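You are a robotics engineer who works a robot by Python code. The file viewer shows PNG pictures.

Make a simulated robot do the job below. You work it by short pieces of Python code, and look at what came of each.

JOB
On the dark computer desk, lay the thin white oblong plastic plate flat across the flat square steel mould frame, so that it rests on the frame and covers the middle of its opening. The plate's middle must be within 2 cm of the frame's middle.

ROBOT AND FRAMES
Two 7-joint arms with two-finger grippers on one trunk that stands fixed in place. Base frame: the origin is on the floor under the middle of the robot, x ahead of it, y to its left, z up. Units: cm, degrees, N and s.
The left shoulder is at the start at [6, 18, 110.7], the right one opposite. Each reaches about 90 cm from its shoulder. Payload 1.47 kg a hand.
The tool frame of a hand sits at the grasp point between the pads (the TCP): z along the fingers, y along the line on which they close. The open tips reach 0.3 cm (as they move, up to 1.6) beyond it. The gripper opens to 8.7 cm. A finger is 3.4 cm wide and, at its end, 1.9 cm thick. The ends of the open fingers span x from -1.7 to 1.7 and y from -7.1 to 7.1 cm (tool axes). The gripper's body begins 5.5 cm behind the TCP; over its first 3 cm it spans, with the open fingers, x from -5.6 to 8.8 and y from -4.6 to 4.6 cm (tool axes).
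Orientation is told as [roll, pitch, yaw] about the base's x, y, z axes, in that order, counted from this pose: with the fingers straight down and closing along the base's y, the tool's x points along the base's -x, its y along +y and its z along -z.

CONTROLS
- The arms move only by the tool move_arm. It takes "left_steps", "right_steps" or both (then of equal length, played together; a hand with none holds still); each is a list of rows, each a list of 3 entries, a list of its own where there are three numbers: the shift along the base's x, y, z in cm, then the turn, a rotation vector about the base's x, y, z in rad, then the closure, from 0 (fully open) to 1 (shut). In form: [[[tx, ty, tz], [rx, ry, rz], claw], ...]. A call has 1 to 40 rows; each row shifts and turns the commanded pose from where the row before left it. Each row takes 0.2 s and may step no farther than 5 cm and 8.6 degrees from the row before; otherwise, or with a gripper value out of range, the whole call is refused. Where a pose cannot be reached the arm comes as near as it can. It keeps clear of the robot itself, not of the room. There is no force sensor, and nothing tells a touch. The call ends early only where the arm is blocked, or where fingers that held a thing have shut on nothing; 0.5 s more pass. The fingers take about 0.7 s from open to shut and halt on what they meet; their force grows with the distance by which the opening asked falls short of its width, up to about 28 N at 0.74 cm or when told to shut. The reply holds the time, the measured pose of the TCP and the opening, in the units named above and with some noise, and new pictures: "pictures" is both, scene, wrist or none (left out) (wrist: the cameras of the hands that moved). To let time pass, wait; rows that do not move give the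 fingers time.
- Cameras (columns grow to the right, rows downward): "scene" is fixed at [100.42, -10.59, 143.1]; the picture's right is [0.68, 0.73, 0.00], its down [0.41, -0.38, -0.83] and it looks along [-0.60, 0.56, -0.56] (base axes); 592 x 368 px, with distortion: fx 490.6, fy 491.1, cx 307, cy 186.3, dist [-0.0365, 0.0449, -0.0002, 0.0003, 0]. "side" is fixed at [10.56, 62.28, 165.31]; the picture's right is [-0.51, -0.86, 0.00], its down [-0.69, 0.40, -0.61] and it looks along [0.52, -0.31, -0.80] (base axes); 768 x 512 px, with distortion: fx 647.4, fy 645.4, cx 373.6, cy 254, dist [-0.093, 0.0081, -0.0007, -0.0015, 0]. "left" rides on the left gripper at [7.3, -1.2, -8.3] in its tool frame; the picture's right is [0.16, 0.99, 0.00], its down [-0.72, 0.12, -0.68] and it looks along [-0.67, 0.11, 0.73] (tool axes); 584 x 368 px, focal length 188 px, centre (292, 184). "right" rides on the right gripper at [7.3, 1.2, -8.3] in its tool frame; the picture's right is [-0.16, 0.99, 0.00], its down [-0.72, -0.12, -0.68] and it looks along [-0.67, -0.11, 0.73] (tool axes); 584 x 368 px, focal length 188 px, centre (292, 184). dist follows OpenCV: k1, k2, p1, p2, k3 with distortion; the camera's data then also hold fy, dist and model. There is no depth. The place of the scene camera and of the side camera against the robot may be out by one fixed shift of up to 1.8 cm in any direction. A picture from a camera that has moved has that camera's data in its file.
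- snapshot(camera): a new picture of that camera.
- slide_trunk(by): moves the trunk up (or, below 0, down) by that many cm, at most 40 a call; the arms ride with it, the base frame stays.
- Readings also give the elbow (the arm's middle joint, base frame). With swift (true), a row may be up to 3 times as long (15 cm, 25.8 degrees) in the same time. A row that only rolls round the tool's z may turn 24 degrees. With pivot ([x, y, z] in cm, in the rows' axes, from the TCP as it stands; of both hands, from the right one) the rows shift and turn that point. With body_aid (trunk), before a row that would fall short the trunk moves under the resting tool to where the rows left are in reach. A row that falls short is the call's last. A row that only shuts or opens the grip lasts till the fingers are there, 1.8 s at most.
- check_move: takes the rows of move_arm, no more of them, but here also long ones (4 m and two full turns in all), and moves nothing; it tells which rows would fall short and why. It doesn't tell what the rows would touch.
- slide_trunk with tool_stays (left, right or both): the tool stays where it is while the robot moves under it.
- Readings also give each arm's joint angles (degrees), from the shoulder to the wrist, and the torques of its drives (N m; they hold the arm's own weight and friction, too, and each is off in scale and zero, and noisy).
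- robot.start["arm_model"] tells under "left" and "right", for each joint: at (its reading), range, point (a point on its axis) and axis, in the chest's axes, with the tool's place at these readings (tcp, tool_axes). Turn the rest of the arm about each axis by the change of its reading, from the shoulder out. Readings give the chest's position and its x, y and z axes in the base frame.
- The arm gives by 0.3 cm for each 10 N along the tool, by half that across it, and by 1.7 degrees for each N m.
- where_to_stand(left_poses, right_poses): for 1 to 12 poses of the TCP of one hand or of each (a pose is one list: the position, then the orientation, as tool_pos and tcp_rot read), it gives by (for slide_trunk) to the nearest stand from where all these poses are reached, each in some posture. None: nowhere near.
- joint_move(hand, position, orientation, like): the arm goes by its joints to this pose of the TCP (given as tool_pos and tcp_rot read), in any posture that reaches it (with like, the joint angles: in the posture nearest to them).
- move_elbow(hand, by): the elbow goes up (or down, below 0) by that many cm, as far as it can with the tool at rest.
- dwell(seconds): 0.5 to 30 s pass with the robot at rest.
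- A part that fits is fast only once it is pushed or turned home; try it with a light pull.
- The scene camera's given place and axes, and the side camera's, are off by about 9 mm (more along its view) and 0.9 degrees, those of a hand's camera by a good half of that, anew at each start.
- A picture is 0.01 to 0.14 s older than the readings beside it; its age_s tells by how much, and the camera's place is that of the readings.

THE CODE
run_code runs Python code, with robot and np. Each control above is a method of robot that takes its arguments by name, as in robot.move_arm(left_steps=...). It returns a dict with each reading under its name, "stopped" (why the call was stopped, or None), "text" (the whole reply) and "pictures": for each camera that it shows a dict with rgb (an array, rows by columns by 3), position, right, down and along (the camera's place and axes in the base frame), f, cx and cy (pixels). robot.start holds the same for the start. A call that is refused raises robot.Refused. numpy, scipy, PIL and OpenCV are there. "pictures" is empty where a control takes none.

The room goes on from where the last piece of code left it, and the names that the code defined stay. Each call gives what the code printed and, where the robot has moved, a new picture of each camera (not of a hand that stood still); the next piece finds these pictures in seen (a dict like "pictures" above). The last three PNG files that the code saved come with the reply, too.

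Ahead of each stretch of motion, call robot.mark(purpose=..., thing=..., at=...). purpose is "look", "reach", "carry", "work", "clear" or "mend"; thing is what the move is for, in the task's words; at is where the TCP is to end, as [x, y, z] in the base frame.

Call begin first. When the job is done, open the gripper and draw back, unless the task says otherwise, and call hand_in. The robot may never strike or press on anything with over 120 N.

Request:
begin()

```text
The code runs in /workdir/runs/start0.
clock: 0.0
left_tool_pos: [41.22, 44.71, 104.79]
left_tcp_rot: [0.0, 0.0, 0.0]
left_gripper_width: 8.7
left_joint angles: [24.1, 9.8, -6.8, 110.4, -20.7, 51.1, -18.8]
left_joint torques: [-3.05, -13.14, 2.27, -6.77, 0.0, -0.05, 0.12]
left_elbow: [14.98, 34.12, 142.1]
right_tool_pos: [46.06, 5.13, 113.7]
right_tcp_rot: [0.2, -0.1, -0.1]
right_gripper_width: 8.71
right_joint angles: [-32.8, 28.6, 4.3, 98.7, -19.7, 66.5, 46.8]
right_joint torques: [-4.64, -16.3, 2.7, -5.59, 0.15, 0.11, 0.13]
right_elbow: [23.49, -17.73, 142.88]
trunk travel left (down, up): [-10.7, 12.3]
chest position: [2.99, 0.02, 110.67]
chest axes: [[1.0, 0.0004, 0.0], [-0.0004, 1.0, 0.0], [0.0, 0.0, 1.0]]
at 0 s; pictures: scene, right, left, side
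```

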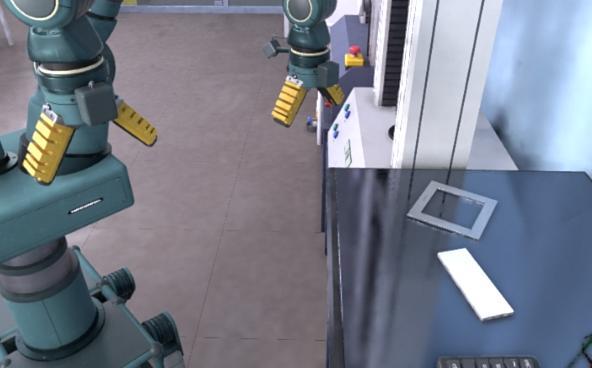

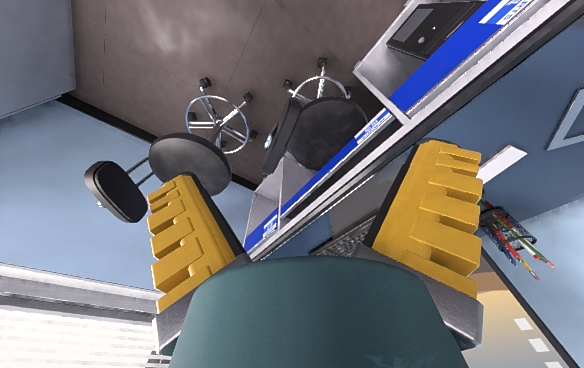

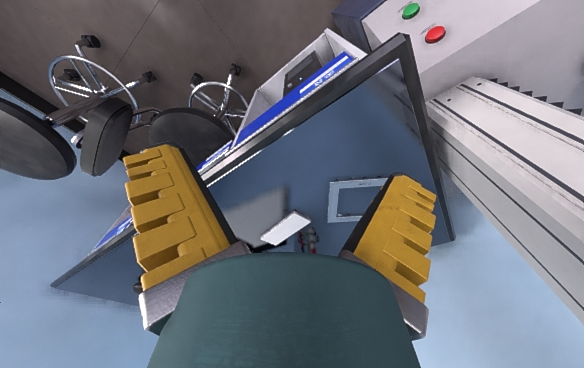

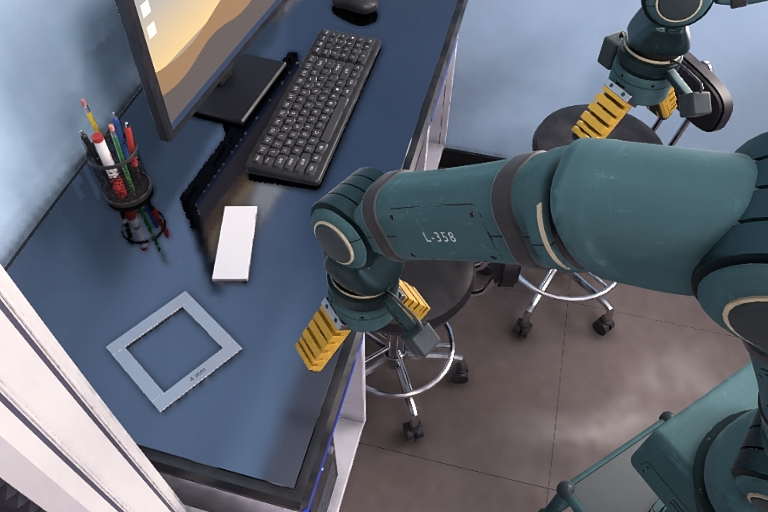

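```python
from PIL import Image
import cv2
S=robot.start
print(S.keys())
P=S['pictures']
for k,v in P.items():
    print(k,{a:(b if a!='rgb' else b.shape) for a,b in v.items()})
print(S['arm_model'])
def crop(pic,box,s,name):
    im=Image.fromarray(pic['rgb']).crop(box)
    im=im.resize((im.width*s,im.height*s),Image.BICUBIC); im.save(name)
crop(P['side'],(90,190,290,430),5,'a.png')
crop(P['scene'],(390,165,540,335),6,'b.png')
crop(P['left'],(240,160,420,270),6,'c.png')
```

```text
dict_keys(['stopped', 'text', 'clock', 'left_tool_pos', 'left_tcp_rot', 'left_gripper_width', 'left_joint angles', 'left_joint torques', 'left_elbow', 'right_tool_pos', 'right_tcp_rot', 'right_gripper_width', 'right_joint angles', 'right_joint torques', 'right_elbow', 'trunk travel left (down, up)', 'chest position', 'chest axes', 'pictures', 'arm_model'])
scene {'position': array([100.42, -10.59, 143.1 ]), 'right': array([0.6807, 0.7326, 0.    ]), 'down': array([ 0.4138, -0.3845, -0.8252]), 'along': array([-0.6045,  0.5617, -0.5648]), 'f': 490.6, 'cx': 307.0, 'cy': 186.3, 'fy': 491.1, 'dist': array([-0.0365,  0.0449, -0.0002,  0.0003,  0.    ]), 'model': 'radial', 'age_s': 0.093, 'rgb': (368, 592, 3)}
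right {'position': array([ 38.87,   6.16, 121.93]), 'right': array([1.556e-01, 9.879e-01, 2.000e-04]), 'down': array([ 0.7241, -0.1142,  0.6803]), 'along': array([ 0.672 , -0.1057, -0.733 ]), 'f': 187.9, 'cx': 292.0, 'cy': 184.0, 'age_s': 0.029, 'rgb': (368, 584, 3)}
left {'position': array([ 33.85,  43.47, 113.13]), 'right': array([-1.581e-01,  9.874e-01,  3.000e-04]), 'down': array([0.7243, 0.1158, 0.6797]), 'along': array([ 0.6711,  0.1076, -0.7335]), 'f': 187.9, 'cx': 292.0, 'cy': 184.0, 'age_s': 0.042, 'rgb': (368, 584, 3)}
side {'position': array([ 10.56,  62.28, 165.31]), 'right': array([-0.505 , -0.8631,  0.    ]), 'down': array([-0.6864,  0.4016, -0.6063]), 'along': array([ 0.5233, -0.3062, -0.7952]), 'f': 647.4, 'cx': 373.6, 'cy': 254.0, 'fy': 645.4, 'dist': array([-0.093 ,  0.0081, -0.0007, -0.0015,  0.    ]), 'model': 'radial', 'age_s': 0.067, 'rgb': (512, 768, 3)}
{'left': {'at': [24.07, 9.83, -6.82, 110.41, -20.74, 51.15, -18.79], 'range': [[-129.0, 129.0], [-84.0, 118.0], [-147.0, 147.0], [2.0, 147.0], [-164.0, 164.0], [-115.0, 115.0], [-172.0, 172.0]], 'point': [[3.0, 12.29, -15.56], [3.0, 17.97, 0.0], [4.7, 22.37, 9.85], [11.85, 34.22, 31.57], [21.43, 38.89, 27.57], [38.28, 44.64, 13.24], [38.28, 44.64, 6.24]], 'axis': [[0.0, 0.3429, 0.9394], [-0.4078, 0.8577, -0.3131], [-0.1559, -0.4033, -0.9017], [-0.5118, 0.8137, -0.2754], [-0.7374, -0.2516, 0.6269], [-0.3226, 0.9466, 0.0005], [-0.0004, -0.0006, 1.0]], 'slides': [False, False, False, False, False, False, False], 'tcp': [38.28, 44.65, -6.0], 'tool_axes': [[-1.0, -0.0005, -0.0004], [-0.0005, 1.0, 0.0006], [0.0004, 0.0006, -1.0]]}, 'right': {'at': [-32.79, 28.56, 4.27, 98.68, -19.68, 66.5, 46.81], 'range': [[-129.0, 129.0], [-84.0, 118.0], [-147.0, 147.0], [2.0, 147.0], [-164.0, 164.0], [-115.0, 115.0],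 [-172.0, 172.0]], 'point': [[3.0, -12.29, -15.56], [3.0, -17.97, 0.0], [7.39, -18.6, 9.98], [20.24, -17.58, 32.28], [28.87, -10.22, 31.23], [43.21, 5.06, 22.12], [43.21, 5.06, 15.12]], 'axis': [[0.0, 0.3429, -0.9394], [-0.5415, 0.7897, 0.2883], [0.4019, -0.058, 0.9139], [-0.595, 0.7421, 0.3088], [0.6274, 0.6689, -0.3987], [-0.7294, 0.6841, -0.0001], [0.0001, 0.0, -1.0]], 'slides': [False, False, False, False, False, False, False], 'tcp': [43.21, 5.06, 2.88], 'tool_axes': [[-1.0, -0.0004, -0.0001], [-0.0004, 1.0, 0.0], [0.0001, 0.0, -1.0]]}}
at 0 s; pictures: a.png, b.png, c.png
```

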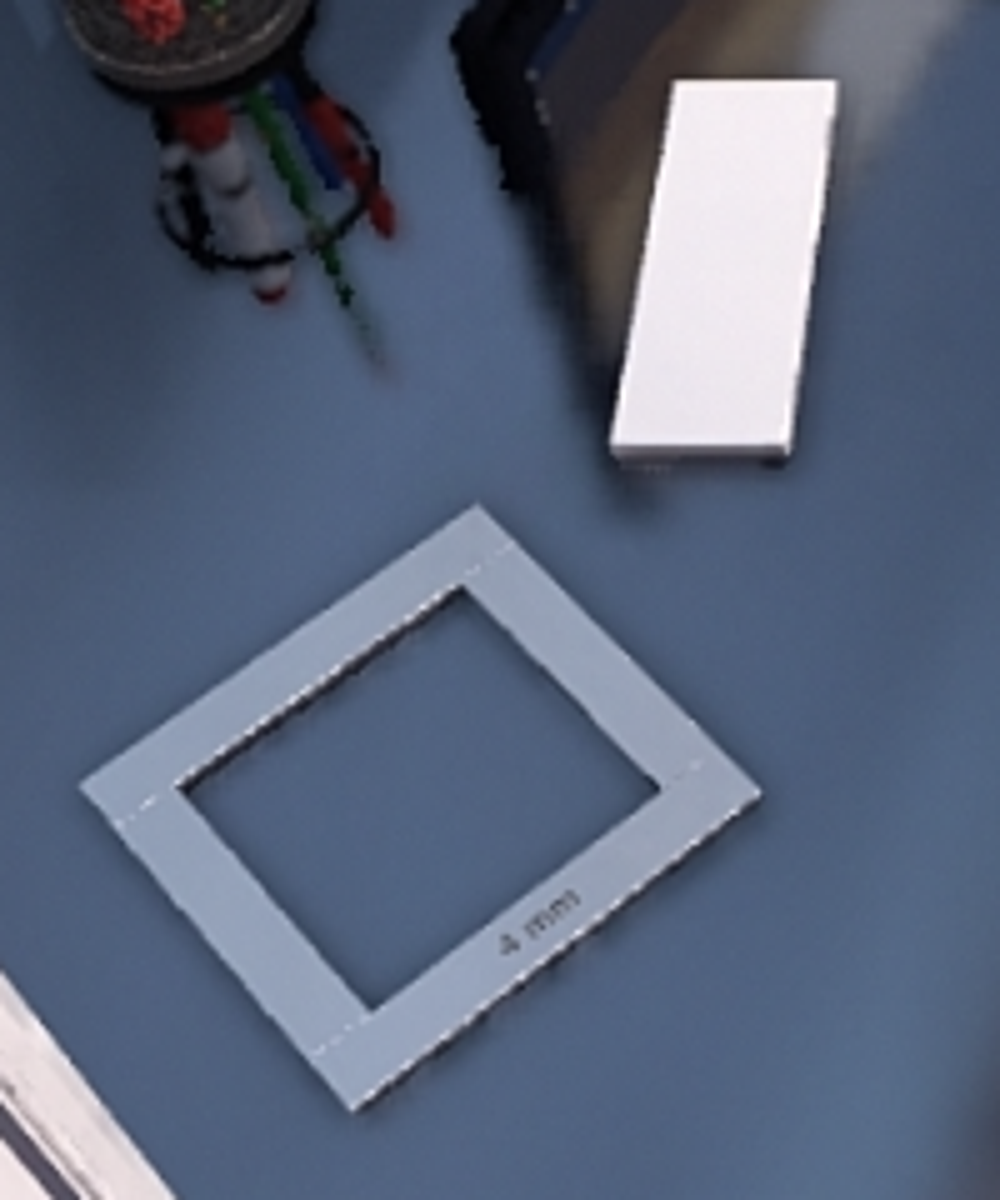

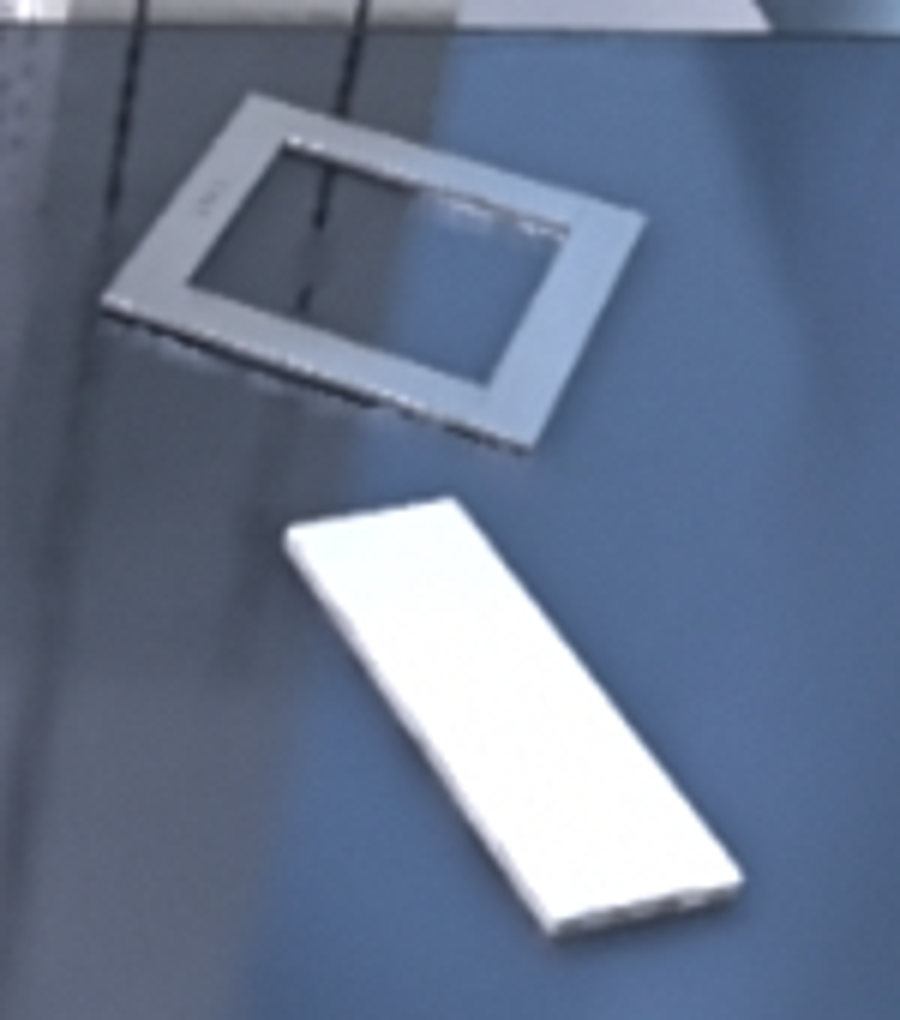

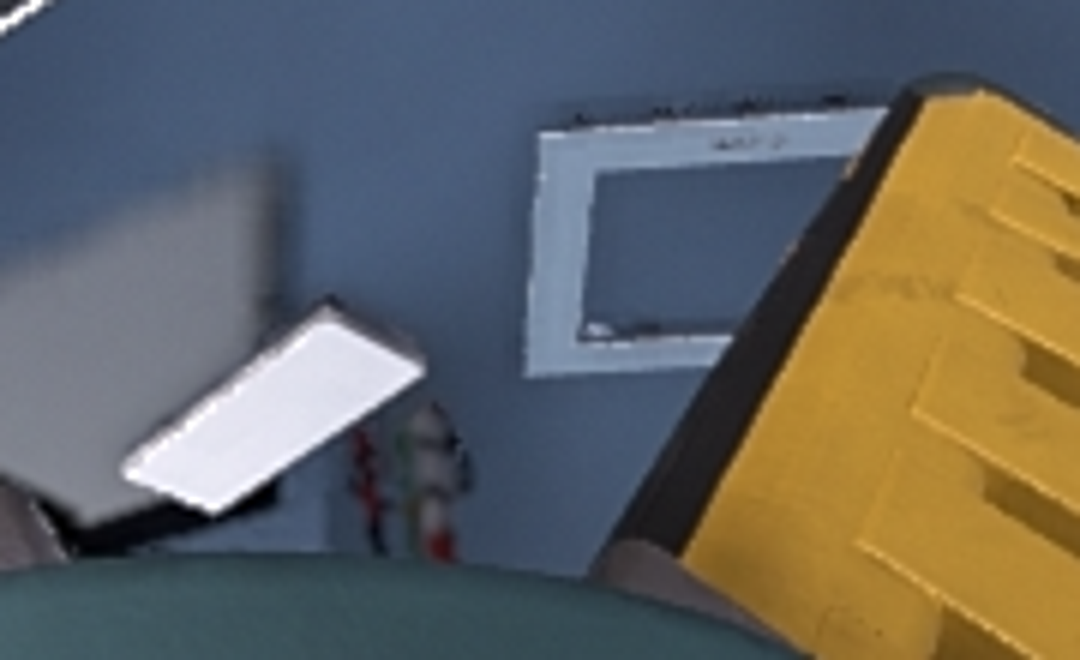

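```python
def ray(p,uv):
    K=np.array([[p['f'],0,p['cx']],[0,p.get('fy',p['f']),p['cy']],[0,0,1.]])
    d=np.array(p.get('dist',np.zeros(5)),float)
    n=cv2.undistortPoints(np.array([[uv]],float),K,d)[0,0]
    v=n[0]*p['right']+n[1]*p['down']+p['along']
    return np.array(p['position'],float),v/np.linalg.norm(v)
def proj(p,X):
    K=np.array([[p['f'],0,p['cx']],[0,p.get('fy',p['f']),p['cy']],[0,0,1.]])
    d=np.array(p.get('dist',np.zeros(5)),float)
    X=np.atleast_2d(X)-p['position']
    c=np.stack([X@p['right'],X@p['down'],X@p['along']],1)
    return cv2.projectPoints(c,np.zeros(3),np.zeros(3),K,d)[0][:,0]
def tri(rs):
    A=np.zeros((3,3));b=np.zeros(3)
    for o,v in rs:
        M=np.eye(3)-np.outer(v,v);A+=M;b+=M@o
    X=np.linalg.solve(A,b)
    return X,[round(float(np.linalg.norm(np.cross(X-o,v))),2) for o,v in rs]
def onz(p,uv,z):
    o,v=ray(p,uv);return o+v*(z-o[2])/v[2]
def un(box,s,uv): return (box[0]+uv[0]/s-0.5,box[1]+uv[1]/s-0.5)
sd={'A':(477,503),'B':(762,793),'C':(354,1111),'D':(80,787),'p1':(791,444),'p2':(611,443),'p3':(674,81),'p4':(837,81),'a':(463,583),'b':(661,788),'c':(372,1012),'d':(176,786)}
sc={'A':(533,446),'B':(103,299),'C':(252,92),'D':(647,215),'p1':(287,530),'p2':(452,497),'p3':(743,876),'p4':(553,921),'a':(487,386),'b':(187,283),'c':(287,138),'d':(572,228)}
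lf={'A':(526,376),'B':(540,132),'p1':(325,316),'p2':(424,368),'p3':(214,514),'p4':(122,473),'b':(596,173),'a':(577,343)}
obs={'side':{k:un((90,190),5,v) for k,v in sd.items()},'scene':{k:un((390,165),6,v) for k,v in sc.items()},'left':{k:un((240,160),6,v) for k,v in lf.items()}}
np.set_printoptions(precision=2,suppress=True)
for k in sd:
    print(k,*tri([ray(P[c],obs[c][k]) for c in ('side','scene')]), *(tri([ray(P[c],obs[c][k]) for c in obs]) if k in lf else ''))
crop(P['right'],(464,70,584,200),8,'a.png')
crop(P['side'],(0,0,768,512),2,'b.png')
crop(P['scene'],(0,0,592,368),2,'c.png')
```

```text
A [71.8  59.18 84.7 ] [0.27, 0.27] [71.85 58.99 84.61] [0.42, 0.19, 0.34]
B [58.28 55.59 84.62] [0.34, 0.34] [58.29 55.45 84.51] [0.46, 0.24, 0.28]
C [54.62 69.   84.88] [0.37, 0.37]
D [68.09 72.64 84.81] [0.32, 0.32]
p1 [68.96 50.13 84.93] [0.16, 0.16] [68.98 49.89 84.84] [0.37, 0.15, 0.43]
p2 [71.58 54.86 85.09] [0.24, 0.24] [71.62 54.59 84.96] [0.47, 0.19, 0.49]
p3 [84.62 47.59 84.95] [0.1, 0.1] [84.65 47.19 84.99] [0.47, 0.18, 0.59]
p4 [82.01 42.85 84.78] [0.1, 0.1] [82.01 42.51 84.79] [0.41, 0.17, 0.54]
a [69.28 60.59 84.75] [0.23, 0.23] [69.32 60.42 84.62] [0.38, 0.18, 0.34]
b [59.76 58.05 84.82] [0.32, 0.32] [59.76 57.92 84.68] [0.45, 0.23, 0.3]
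c [57.14 67.57 84.84] [0.39, 0.39]
d [66.74 70.17 84.78] [0.34, 0.34]
at 0 s; pictures: a.png, b.png, c.png
```

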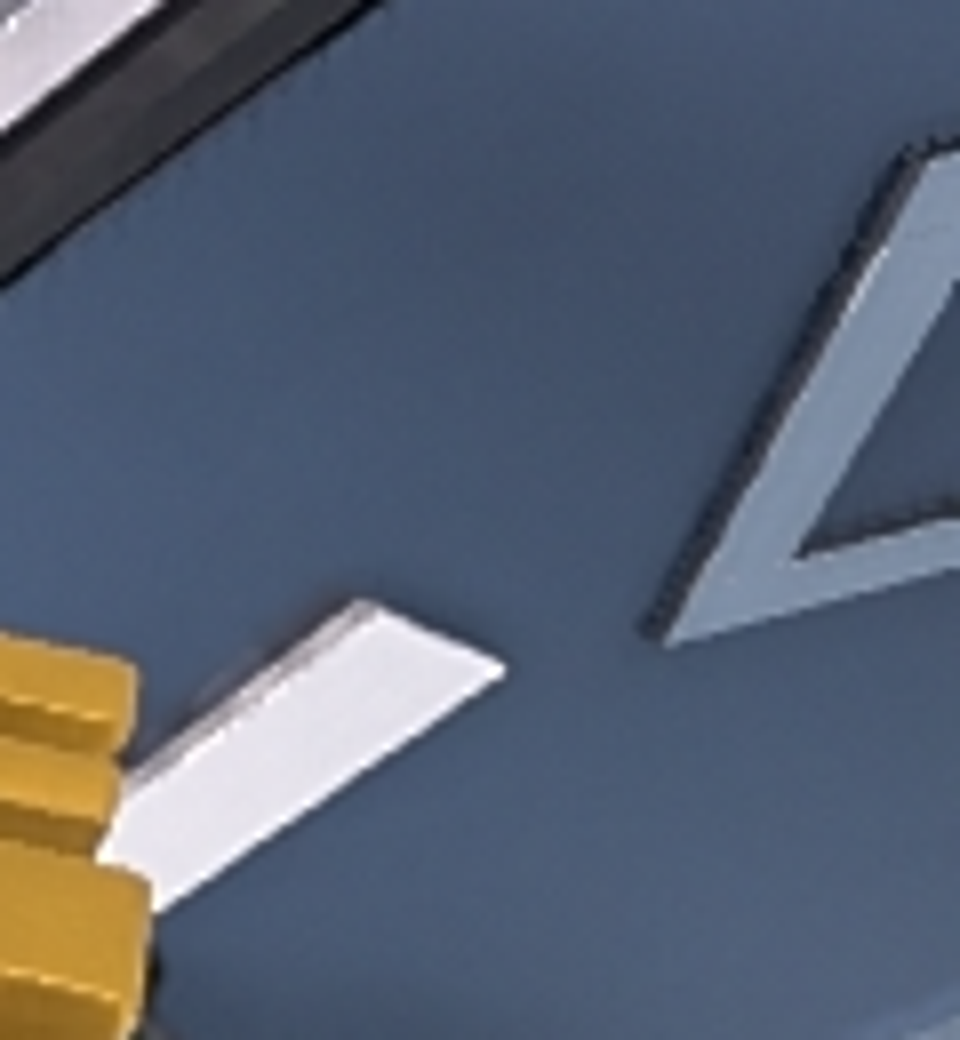

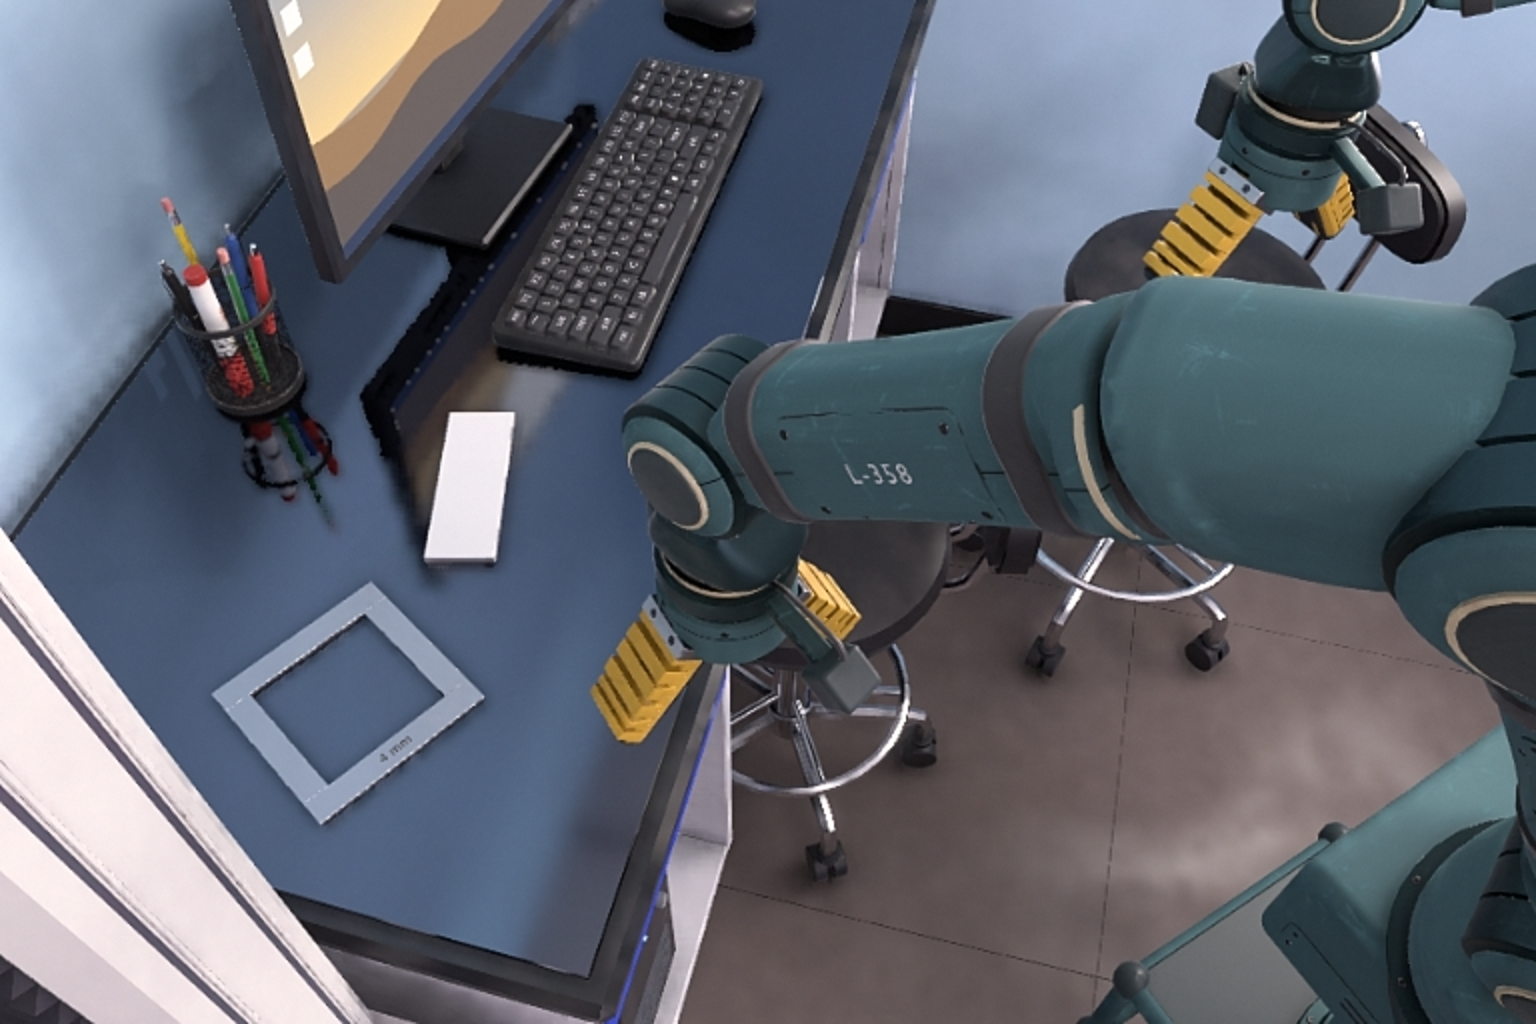

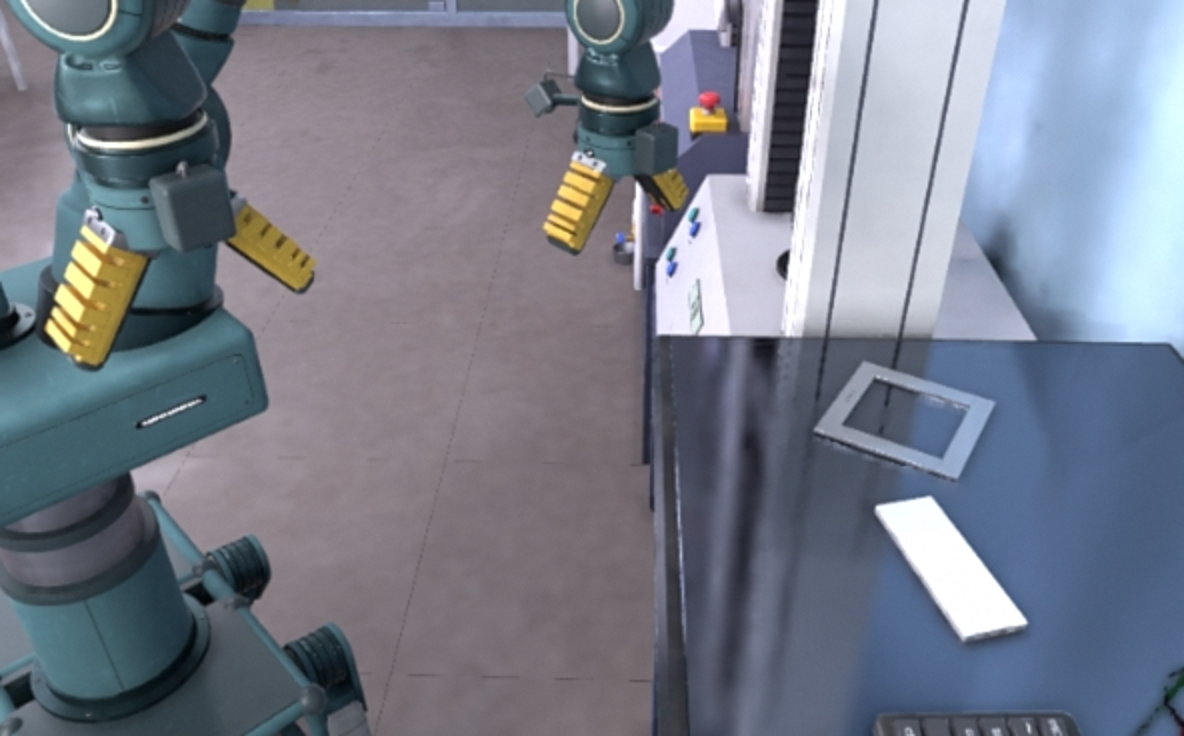

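```python
from scipy.spatial.transform import Rotation as Rot
R0=np.diag([-1.,1,-1])
def Rtool(rpy): return Rot.from_euler('xyz',rpy,degrees=True).as_matrix()@R0
def rpy_of(R): return Rot.from_matrix(R@R0.T).as_euler('xyz',degrees=True)
pc=np.array([76.8,48.7,85.0]); yaw=-29.2
u=np.array([np.cos(np.radians(yaw)),np.sin(np.radians(yaw)),0])
for flip in (0,1):
  for th in (0,25,30,35,40,45,50):
    out=[]
    for d in (0,1.5,3,4.5):
        R=Rtool([0,-th,yaw])
        if flip: R=R@np.diag([-1,-1,1])
        p=pc-d*u+[0,0,1.4]
        r=robot.where_to_stand(left_poses=[list(p)+list(rpy_of(R))])
        out.append(r.get('by',r['text']))
    print(flip,th,out)
print(r)
crop(P['scene'],(0,60,170,200),7,'a.png')
crop(P['side'],(280,250,460,385),7,'b.png')
crop(P['left'],(110,120,450,340),4,'c.png')
```

```text
0 0 [None, None, None, None]
0 25 [None, None, None, None]
0 30 [None, None, None, None]
0 35 [None, None, None, None]
0 40 [None, None, None, None]
0 45 [None, None, None, None]
0 50 [None, None, None, None]
1 0 [None, None, None, None]
1 25 [None, None, None, None]
1 30 [None, None, None, None]
1 35 [None, None, None, None]
1 40 [None, None, None, None]
1 45 [None, None, None, None]
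1 50 [None, None, None, None]
{'stopped': None, 'text': 'by: None', 'by': None, 'pictures': {}}
at 0 s; pictures: scene, side, a.png, b.png, c.png
```

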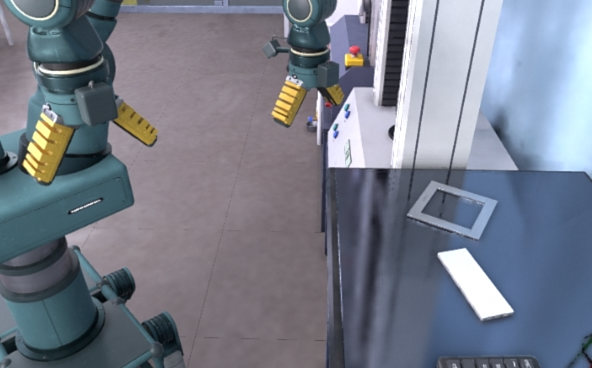

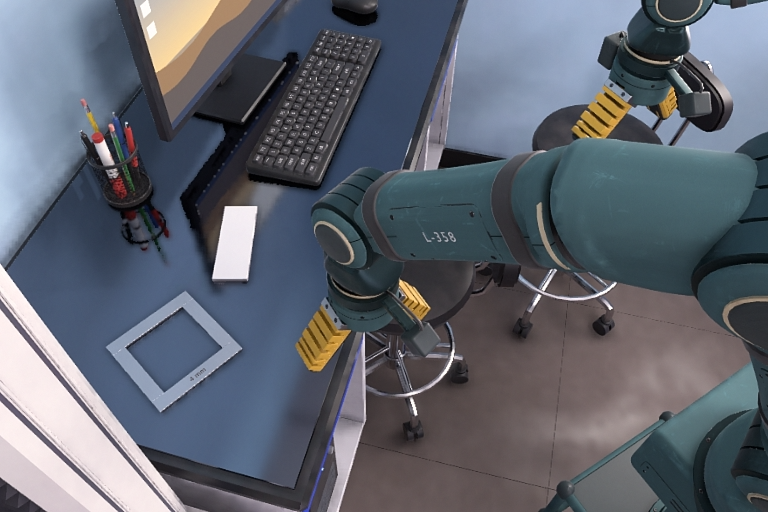

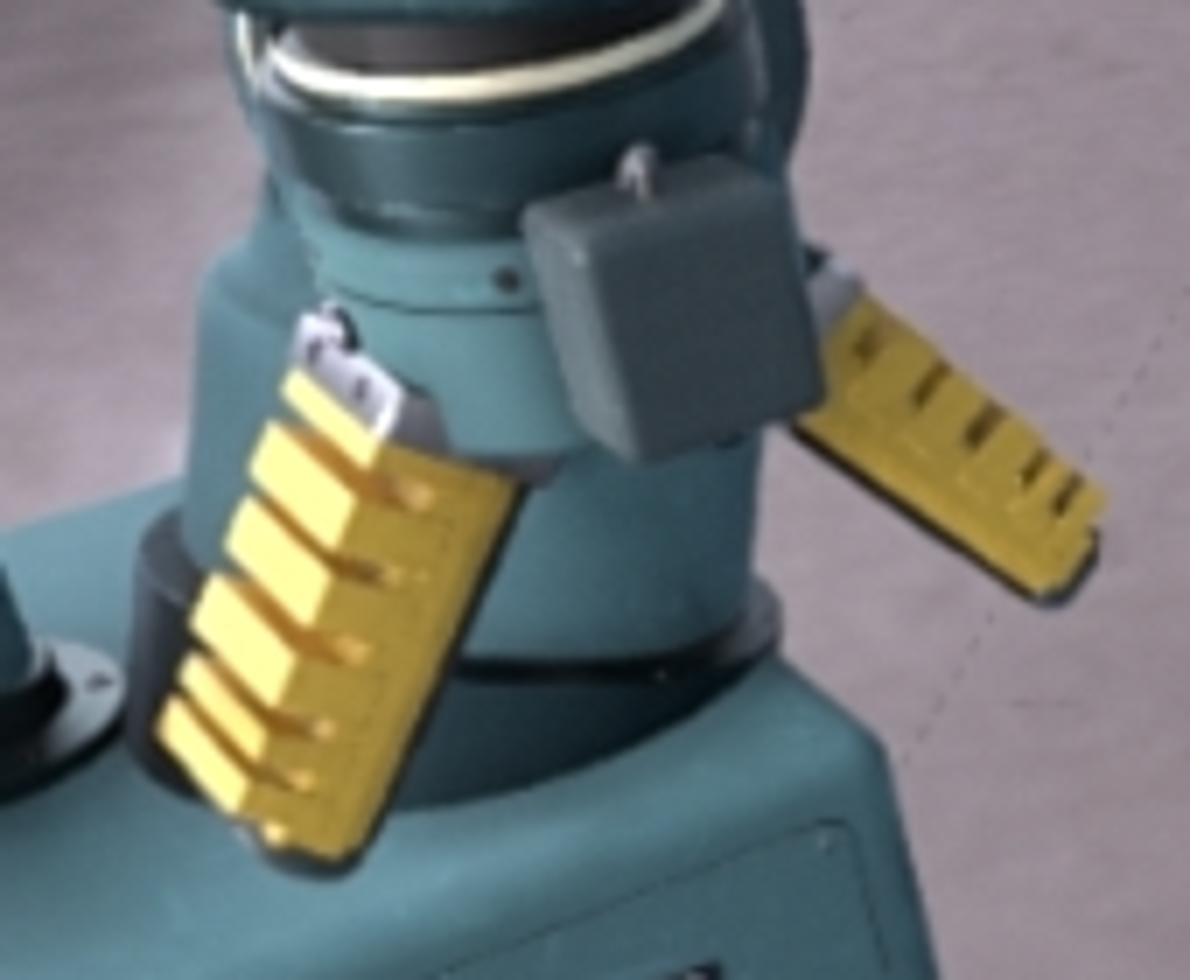

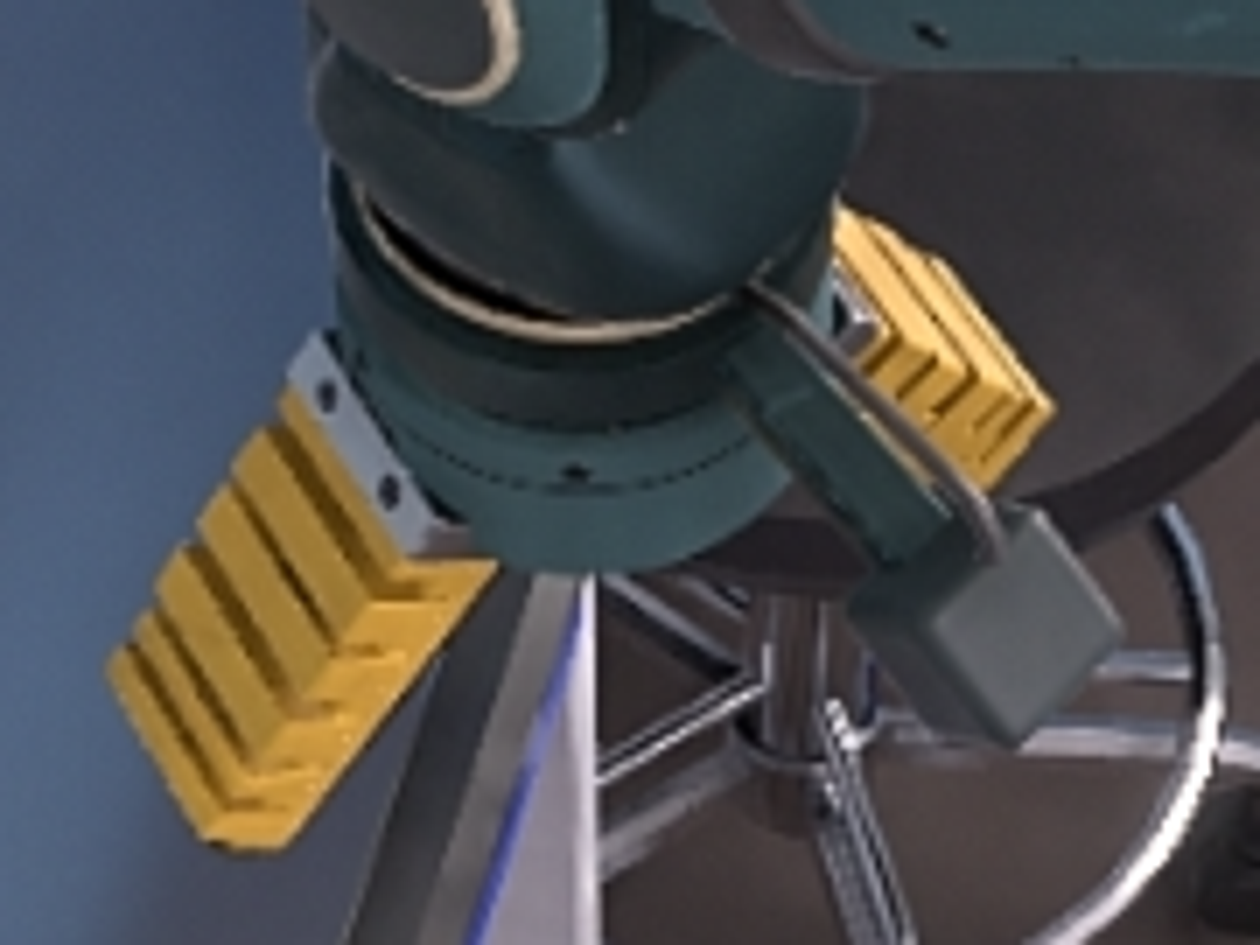

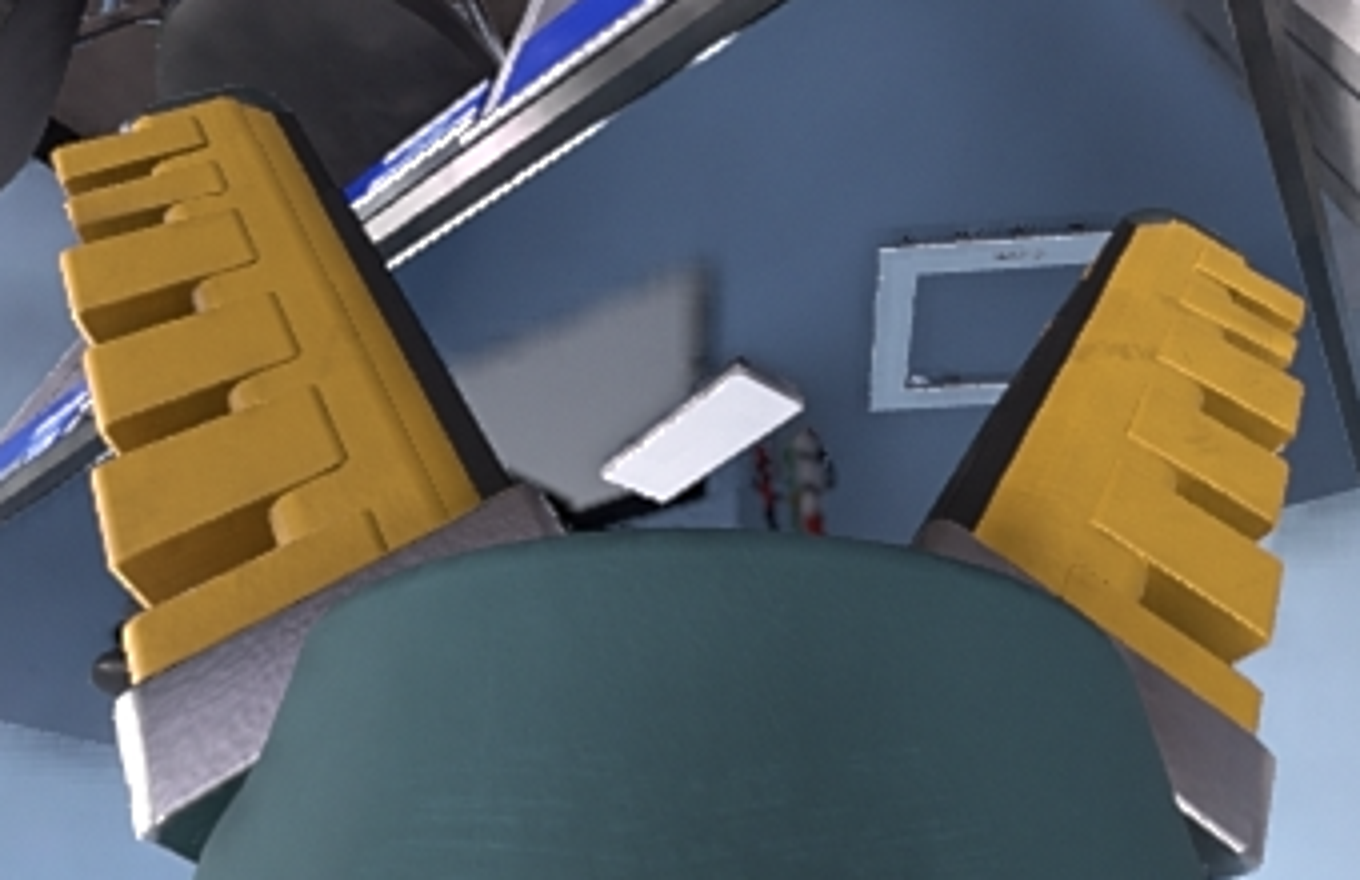

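```python
M=S['arm_model']['left']
pts=np.array(M['point']);axs=np.array(M['axis']);axs/=np.linalg.norm(axs,axis=1)[:,None]
q0=np.array(M['at']);rng=np.array(M['range'])
def fk(q,chest=(2.99,0.02,110.67)):
    R=np.eye(3);t=np.zeros(3);J=[]
    for i in range(7):
        J.append(R@pts[i]+t+chest)
        Ri=Rot.from_rotvec(axs[i]*np.radians(q[i]-q0[i])).as_matrix()
        t=t+R@(pts[i]-Ri@pts[i]);R=R@Ri
    return R@np.array(M['tcp'])+t+chest,R@np.array(M['tool_axes']).T,np.array(J)
for e in (2,5,10,15,20,30,40,50):
    q=q0.copy();q[3]=e;_,_,J=fk(q);print(e,np.linalg.norm(J[5]-J[1]))
sh=np.array([6,18,0.])
for rr in (55,60,63,65,66,67,68,69,70):
    p=sh+rr*np.array([np.cos(.5),np.sin(.5),0])+[0,0,86.4]
    print(rr,robot.where_to_stand(left_poses=[list(p)+[0,0,0]])['text'])
p0=np.array(S['left_tool_pos']);Rs=Rtool(S['left_tcp_rot'])
for th,d in((35,4.5),(45,3),(50,4.5)):
    R=Rtool([0,-th,yaw]);p=pc-d*u+[0,0,1.4]
    w=p-19.24*R[:,2];print(th,d,np.linalg.norm(w[:2]-sh[:2]),w)
    print(robot.check_move(left_steps=[[list(p-p0),list(Rot.from_matrix(R@Rs.T).as_rotvec()),0]])['text'])
```

```text
2 70.12151840441183
5 70.26201552085541
10 70.38930413462815
15 70.38281235863762
20 70.24255260843914
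30 69.56205754962599
40 68.35302310114751
50 66.62469798156404
55 by: 0.0
60 by: 0.0
63 by: 0.0
65 by: 0.0
66 by: 0.0
67 by: None
68 by: None
69 by: None
70 by: None
35 4.5 68.85896370183464 [ 63.24  56.28 102.16]
every row is in reach
45 3 68.37977902226629 [ 62.31  56.8  100.  ]
every row is in reach
50 4.5 67.25719911727839 [60.01 58.09 98.77]
every row is in reach
at 0 s; pictures: scene, side
```

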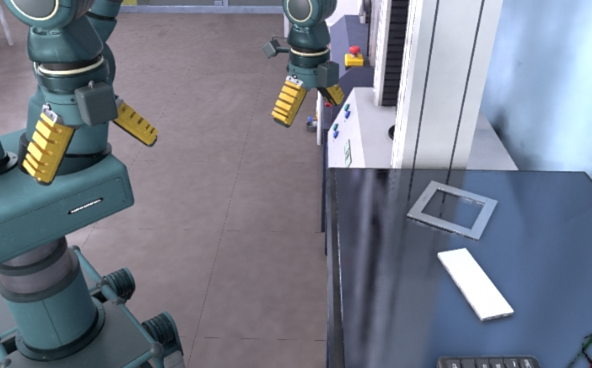

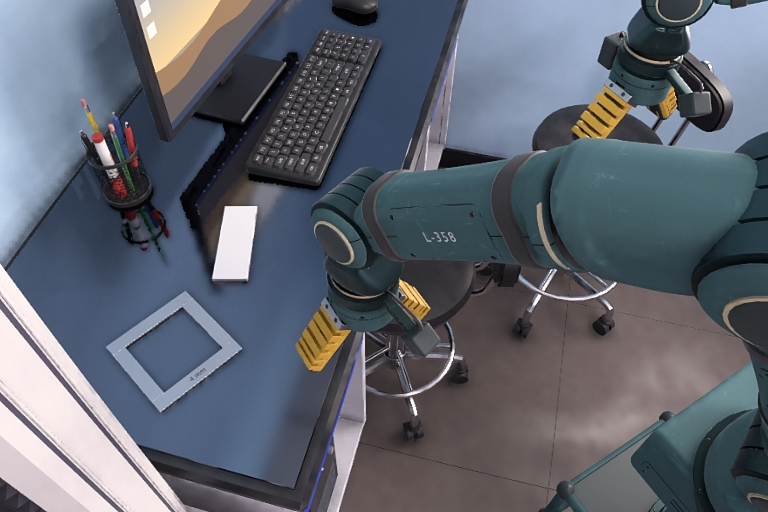

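```python
def toolcam(p,pos,R):
    return dict(p,position=R.T@(p['position']-pos),right=R.T@p['right'],down=R.T@p['down'],along=R.T@p['along'])
TC=toolcam(P['left'],p0,Rs); print({k:TC[k] for k in ('position','right','down','along')})
def onx(uv,x):
    o,v=ray(TC,uv);return o+v*(x-o[0])/v[0]
for n,uv in {'L yel inner base':(482,500),'L yel inner tip':(272,115),'L yel tip':(228,97),'L dark tip':(235,86),'L out tip':(135,122),'L outer rib':(52,152),'L outer base':(130,680),
             'R yel inner base':(973,535),'R yel inner tip':(1137,226),'R yel tip':(1172,221),'R dark tip':(1165,208),'R out tip':(1243,256),'R outer rib':(1305,300),'R outer base':(1260,735)}.items():
    print(n,onx(un((110,120),4,uv),1.7))
for n,uv in {'L far':(510,480),'L far2':(285,108),'R far':(930,515),'R far2':(1122,218)}.items():
    print(n,onx(un((110,120),4,uv),-1.7))
for th in (25,30,35,40,45):
    for d in (1,2,3,4):
        R=Rtool([0,-th,yaw]);p=pc-d*u+[0,0,1.4]
        w=p-19.24*R[:,2]
        print(th,d,np.linalg.norm(w[:2]-sh[:2]).round(1),np.linalg.norm(w-[6,18,110.67]).round(1),robot.check_move(left_steps=[[list(p-p0),list(Rot.from_matrix(R@Rs.T).as_rotvec()),0]])['text'][:200])
```

```text
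{'position': array([ 7.37, -1.24, -8.34]), 'right': array([ 0.16,  0.99, -0.  ]), 'down': array([-0.72,  0.12, -0.68]), 'along': array([-0.67,  0.11,  0.73])}
L yel inner base [ 1.7  -2.31 -5.29]
L yel inner tip [ 1.7  -5.89 -0.57]
L yel tip [ 1.7  -6.5  -0.32]
L dark tip [ 1.7  -6.54 -0.07]
L out tip [ 1.7  -7.16 -1.04]
L outer rib [ 1.7  -7.61 -1.73]
L outer base [ 1.7  -4.14 -6.68]
R yel inner base [ 1.7   1.76 -5.25]
R yel inner tip [ 1.7   5.28 -0.55]
R yel tip [ 1.7   5.89 -0.33]
R dark tip [ 1.7   5.92 -0.03]
R out tip [ 1.7   6.65 -0.91]
R outer rib [ 1.7   7.11 -1.67]
R outer base [ 1.7   3.64 -6.66]
L far [-1.7  -2.67 -3.15]
L far2 [-1.7  -8.55  4.37]
R far [-1.7   3.   -3.16]
R far2 [-1.7   8.92  4.35]
25 1 72.0 72.3 left hand would fall short: row 1 (row 1: the arm is stretched; short by 2.4 cm and 2.0 degrees; no clear posture reaches the last pose from here; it does with the tool turned by [24.0, -13.0, 13.0] d
25 2 71.5 71.8 left hand would fall short: row 1 (row 1: the arm is stretched; short by 1.7 cm and 2.0 degrees; no clear posture reaches the last pose from here; it does with the tool turned by [24.0, -13.0, 13.0] d
25 3 71.0 71.3 left hand would fall short: row 1 (row 1: the arm is stretched; short by 1.1 cm and 1.0 degrees; no clear posture reaches the last pose from here; it does with the tool turned by [24.0, -13.0, 13.0] d
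25 4 70.5 70.8 left hand would fall short: row 1 (row 1: the arm is stretched; short by 0.5 cm and 0.0 degrees; the last pose is in reach with the trunk moved by -5.0 cm; with body_aid the robot looks for a place fr
30 1 71.2 71.6 left hand would fall short: row 1 (row 1: the arm is stretched; short by 1.6 cm and 2.0 degrees; no clear posture reaches the last pose from here; it does with the tool turned by [23.0, -13.0, 15.0] d
30 2 70.7 71.1 left hand would fall short: row 1 (row 1: the arm is stretched; short by 0.9 cm and 1.0 degrees; no clear posture reaches the last pose from here; it does with the tool turned by [23.0, -13.0, 15.0] d
30 3 70.2 70.6 every row is in reach
30 4 69.8 70.2 every row is in reach
35 1 70.5 71.0 left hand would fall short: row 1 (row 1: the arm is stretched; short by 0.8 cm and 1.0 degrees; the last pose is in reach with the trunk moved by -10.0 cm; with body_aid the robot looks for a place f
35 2 70.0 70.5 every row is in reach
35 3 69.6 70.1 every row is in reach
35 4 69.1 69.6 every row is in reach
40 1 69.9 70.5 every row is in reach
40 2 69.4 70.0 every row is in reach
40 3 68.9 69.6 every row is in reach
40 4 68.5 69.1 every row is in reach
45 1 69.3 70.1 every row is in reach
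45 2 68.8 69.6 every row is in reach
45 3 68.4 69.2 every row is in reach
45 4 67.9 68.8 every row is in reach
at 0 s; pictures: scene, side
```

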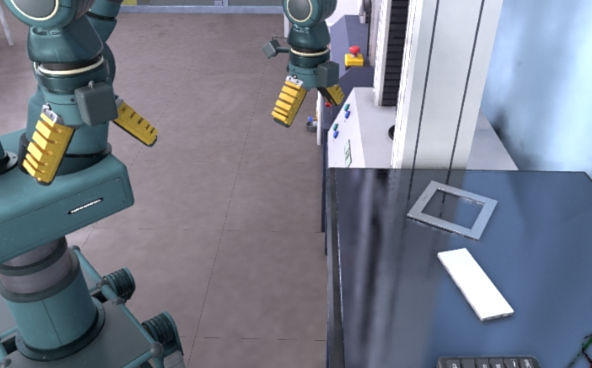

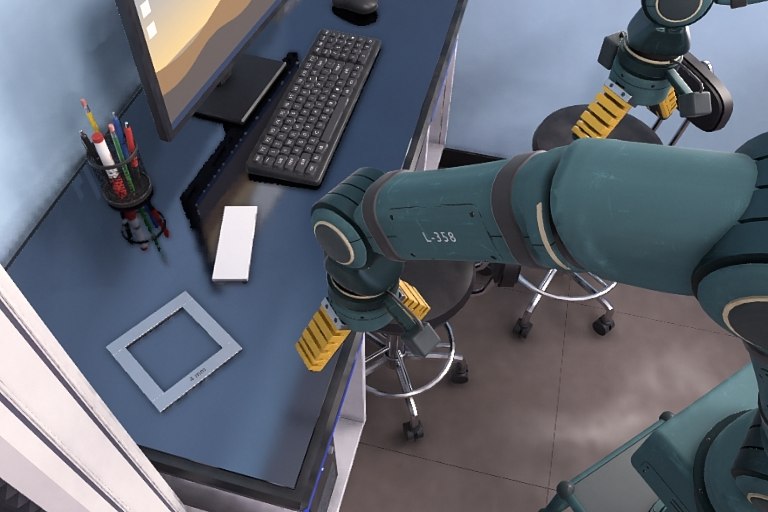

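```python
n=np.array([-0.7326,0.6807,0]);t=np.array([0.6807,0.7326,0])
for nm,c,uv in (('desk corner','scene',(329,168)),('desk far','scene',(585,172)),('cup','side',(127,190)),('desk corner','side',(303,510)),('kbd','side',(320,186)),('kbd','side',(248,178))):
    X=onz(P[c],uv,84.4);print(nm,X,X@n,X@t)
for z in (90,95,100): print('monitor corner',onz(P['side'],(167,140),z))
# bearings of the column's vertical edges
def bear(c,uv):
    o,v=ray(P[c],uv);v=v[:2]/np.linalg.norm(v[:2]);return o[:2],v
def inter(a,b):
    s=np.linalg.solve(np.array([a[1],-b[1]]).T,b[0]-a[0]);return np.r_[a[0]+s[0]*a[1],0]
for nm,a,b in (('col back',bear('scene',(467,165)),bear('side',(0,265))),('col back',bear('scene',(502,0)),bear('side',(185,511))),('col back',bear('scene',(467,165)),bear('left',(583,340))),('col front',bear('scene',(401,165)),bear('left',(583,160))),('col front',bear('scene',(392,165)),bear('left',(583,118)))):
    X=inter(a,b);print(nm,X,X@n,X@t)
crop(P['left'],(330,0,584,368),3,'a.png')
```

```text
desk corner [35.64 56.34 84.4 ] 12.240089683360212 65.52920643859241
desk far [75.63 96.99 84.4 ] 10.610773616565455 122.53393306791922
cup [97.28 60.79 84.4 ] -29.885504921725456 110.74915408973281
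desk corner [34.08 58.48 84.4 ] 14.840199445102042 66.04684774324943
kbd [81.1  31.63 84.4 ] -37.8878162853498 78.37684240561929
kbd [89.15 41.52 84.4 ] -37.04369951225657 91.10323941874506
monitor corner [99.22 51.37 90.  ]
monitor corner [93.34 52.1  95.  ]
monitor corner [ 87.45  52.82 100.  ]
col back [58.61 74.96  0.  ] 8.083777249222592 94.81185922607399
col back [58.   76.08  0.  ] 9.291910312134855 95.21472888489262
col back [55.86 80.59  0.  ] 13.933387747534104 97.0641612037251
col front [40.69 76.71  0.  ] 22.40707021194151 83.89441281204053
col front [37.5 77.4  0. ] 25.212167112038937 82.23240703761535
at 0 s; pictures: a.png
```

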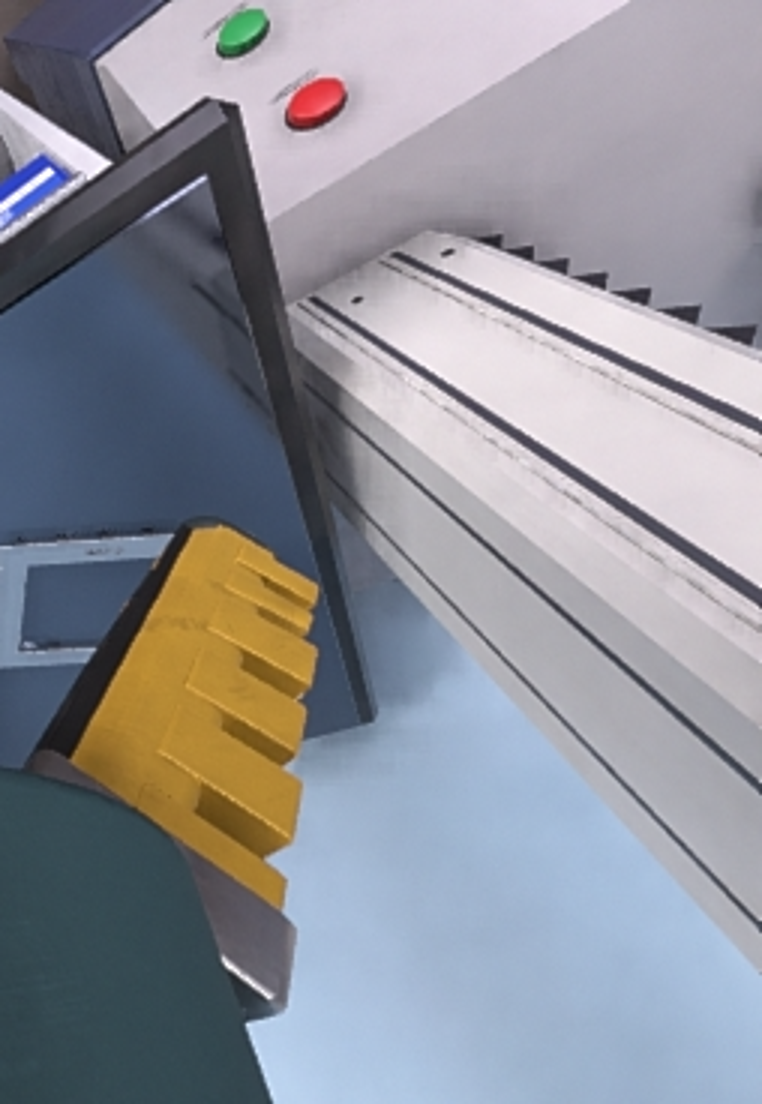

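```python
for nm,a,b in (('groove1',(414,167),(583,264)),('groove2',(450,167),(583,311)),('back',(467,167),(583,328)),('front',(401,167),(583,243))):
    X=inter(bear('scene',a),bear('left',b));print(nm,X,X@n,X@t)
from scipy.spatial.transform import Slerp
def rows_from(ps,Rs_,cs):
    return [[[float(x) for x in ps[i]-ps[i-1]],[float(x) for x in Rot.from_matrix(Rs_[i]@Rs_[i-1].T).as_rotvec()],float(cs[i])] for i in range(1,len(ps))]
def ease(N): 
    s=np.linspace(0,1,N+1);return s*s*(3-2*s)
def line(pa,Ra,pb,Rb,ca,cb,N):
    s=ease(N);sl=Slerp([0,1],Rot.from_matrix([Ra,Rb]))
    return rows_from([pa+(pb-pa)*x for x in s],sl(s).as_matrix(),ca+(cb-ca)*s)
TH=38
Rg=Rtool([0,-TH,yaw]);ppre=pc-4*u+[0,0,6.5]
print(ppre,robot.check_move(left_steps=line(p0,Rs,ppre,Rg,0,.25,14))['text'])
fc=np.array([63.2,64.1,84.75]);Rp=Rtool([0,-TH,15]);u2=np.array([np.cos(.262),np.sin(.262),0])
w=fc-2.5*u2+[0,0,2]-19.24*Rp[:,2];print('wrist at placing',w,w@n,w@t)
```

```text
groove1 [46.78 73.14  0.  ] 15.516166348647948 85.42011053272311
groove2 [52.73 78.82  0.  ] 15.026372259655615 93.63705843002244
back [55.5  81.54  0.  ] 14.84412968882204 97.51482893633005
front [44.63 71.06  0.  ] 15.673472980451745 82.43308994233996
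[73.31 50.65 91.5 ] every row is in reach
wrist at placing [ 49.34  60.39 101.91] 4.95608010226698 77.8274698737594
at 0 s; pictures: scene, side
```

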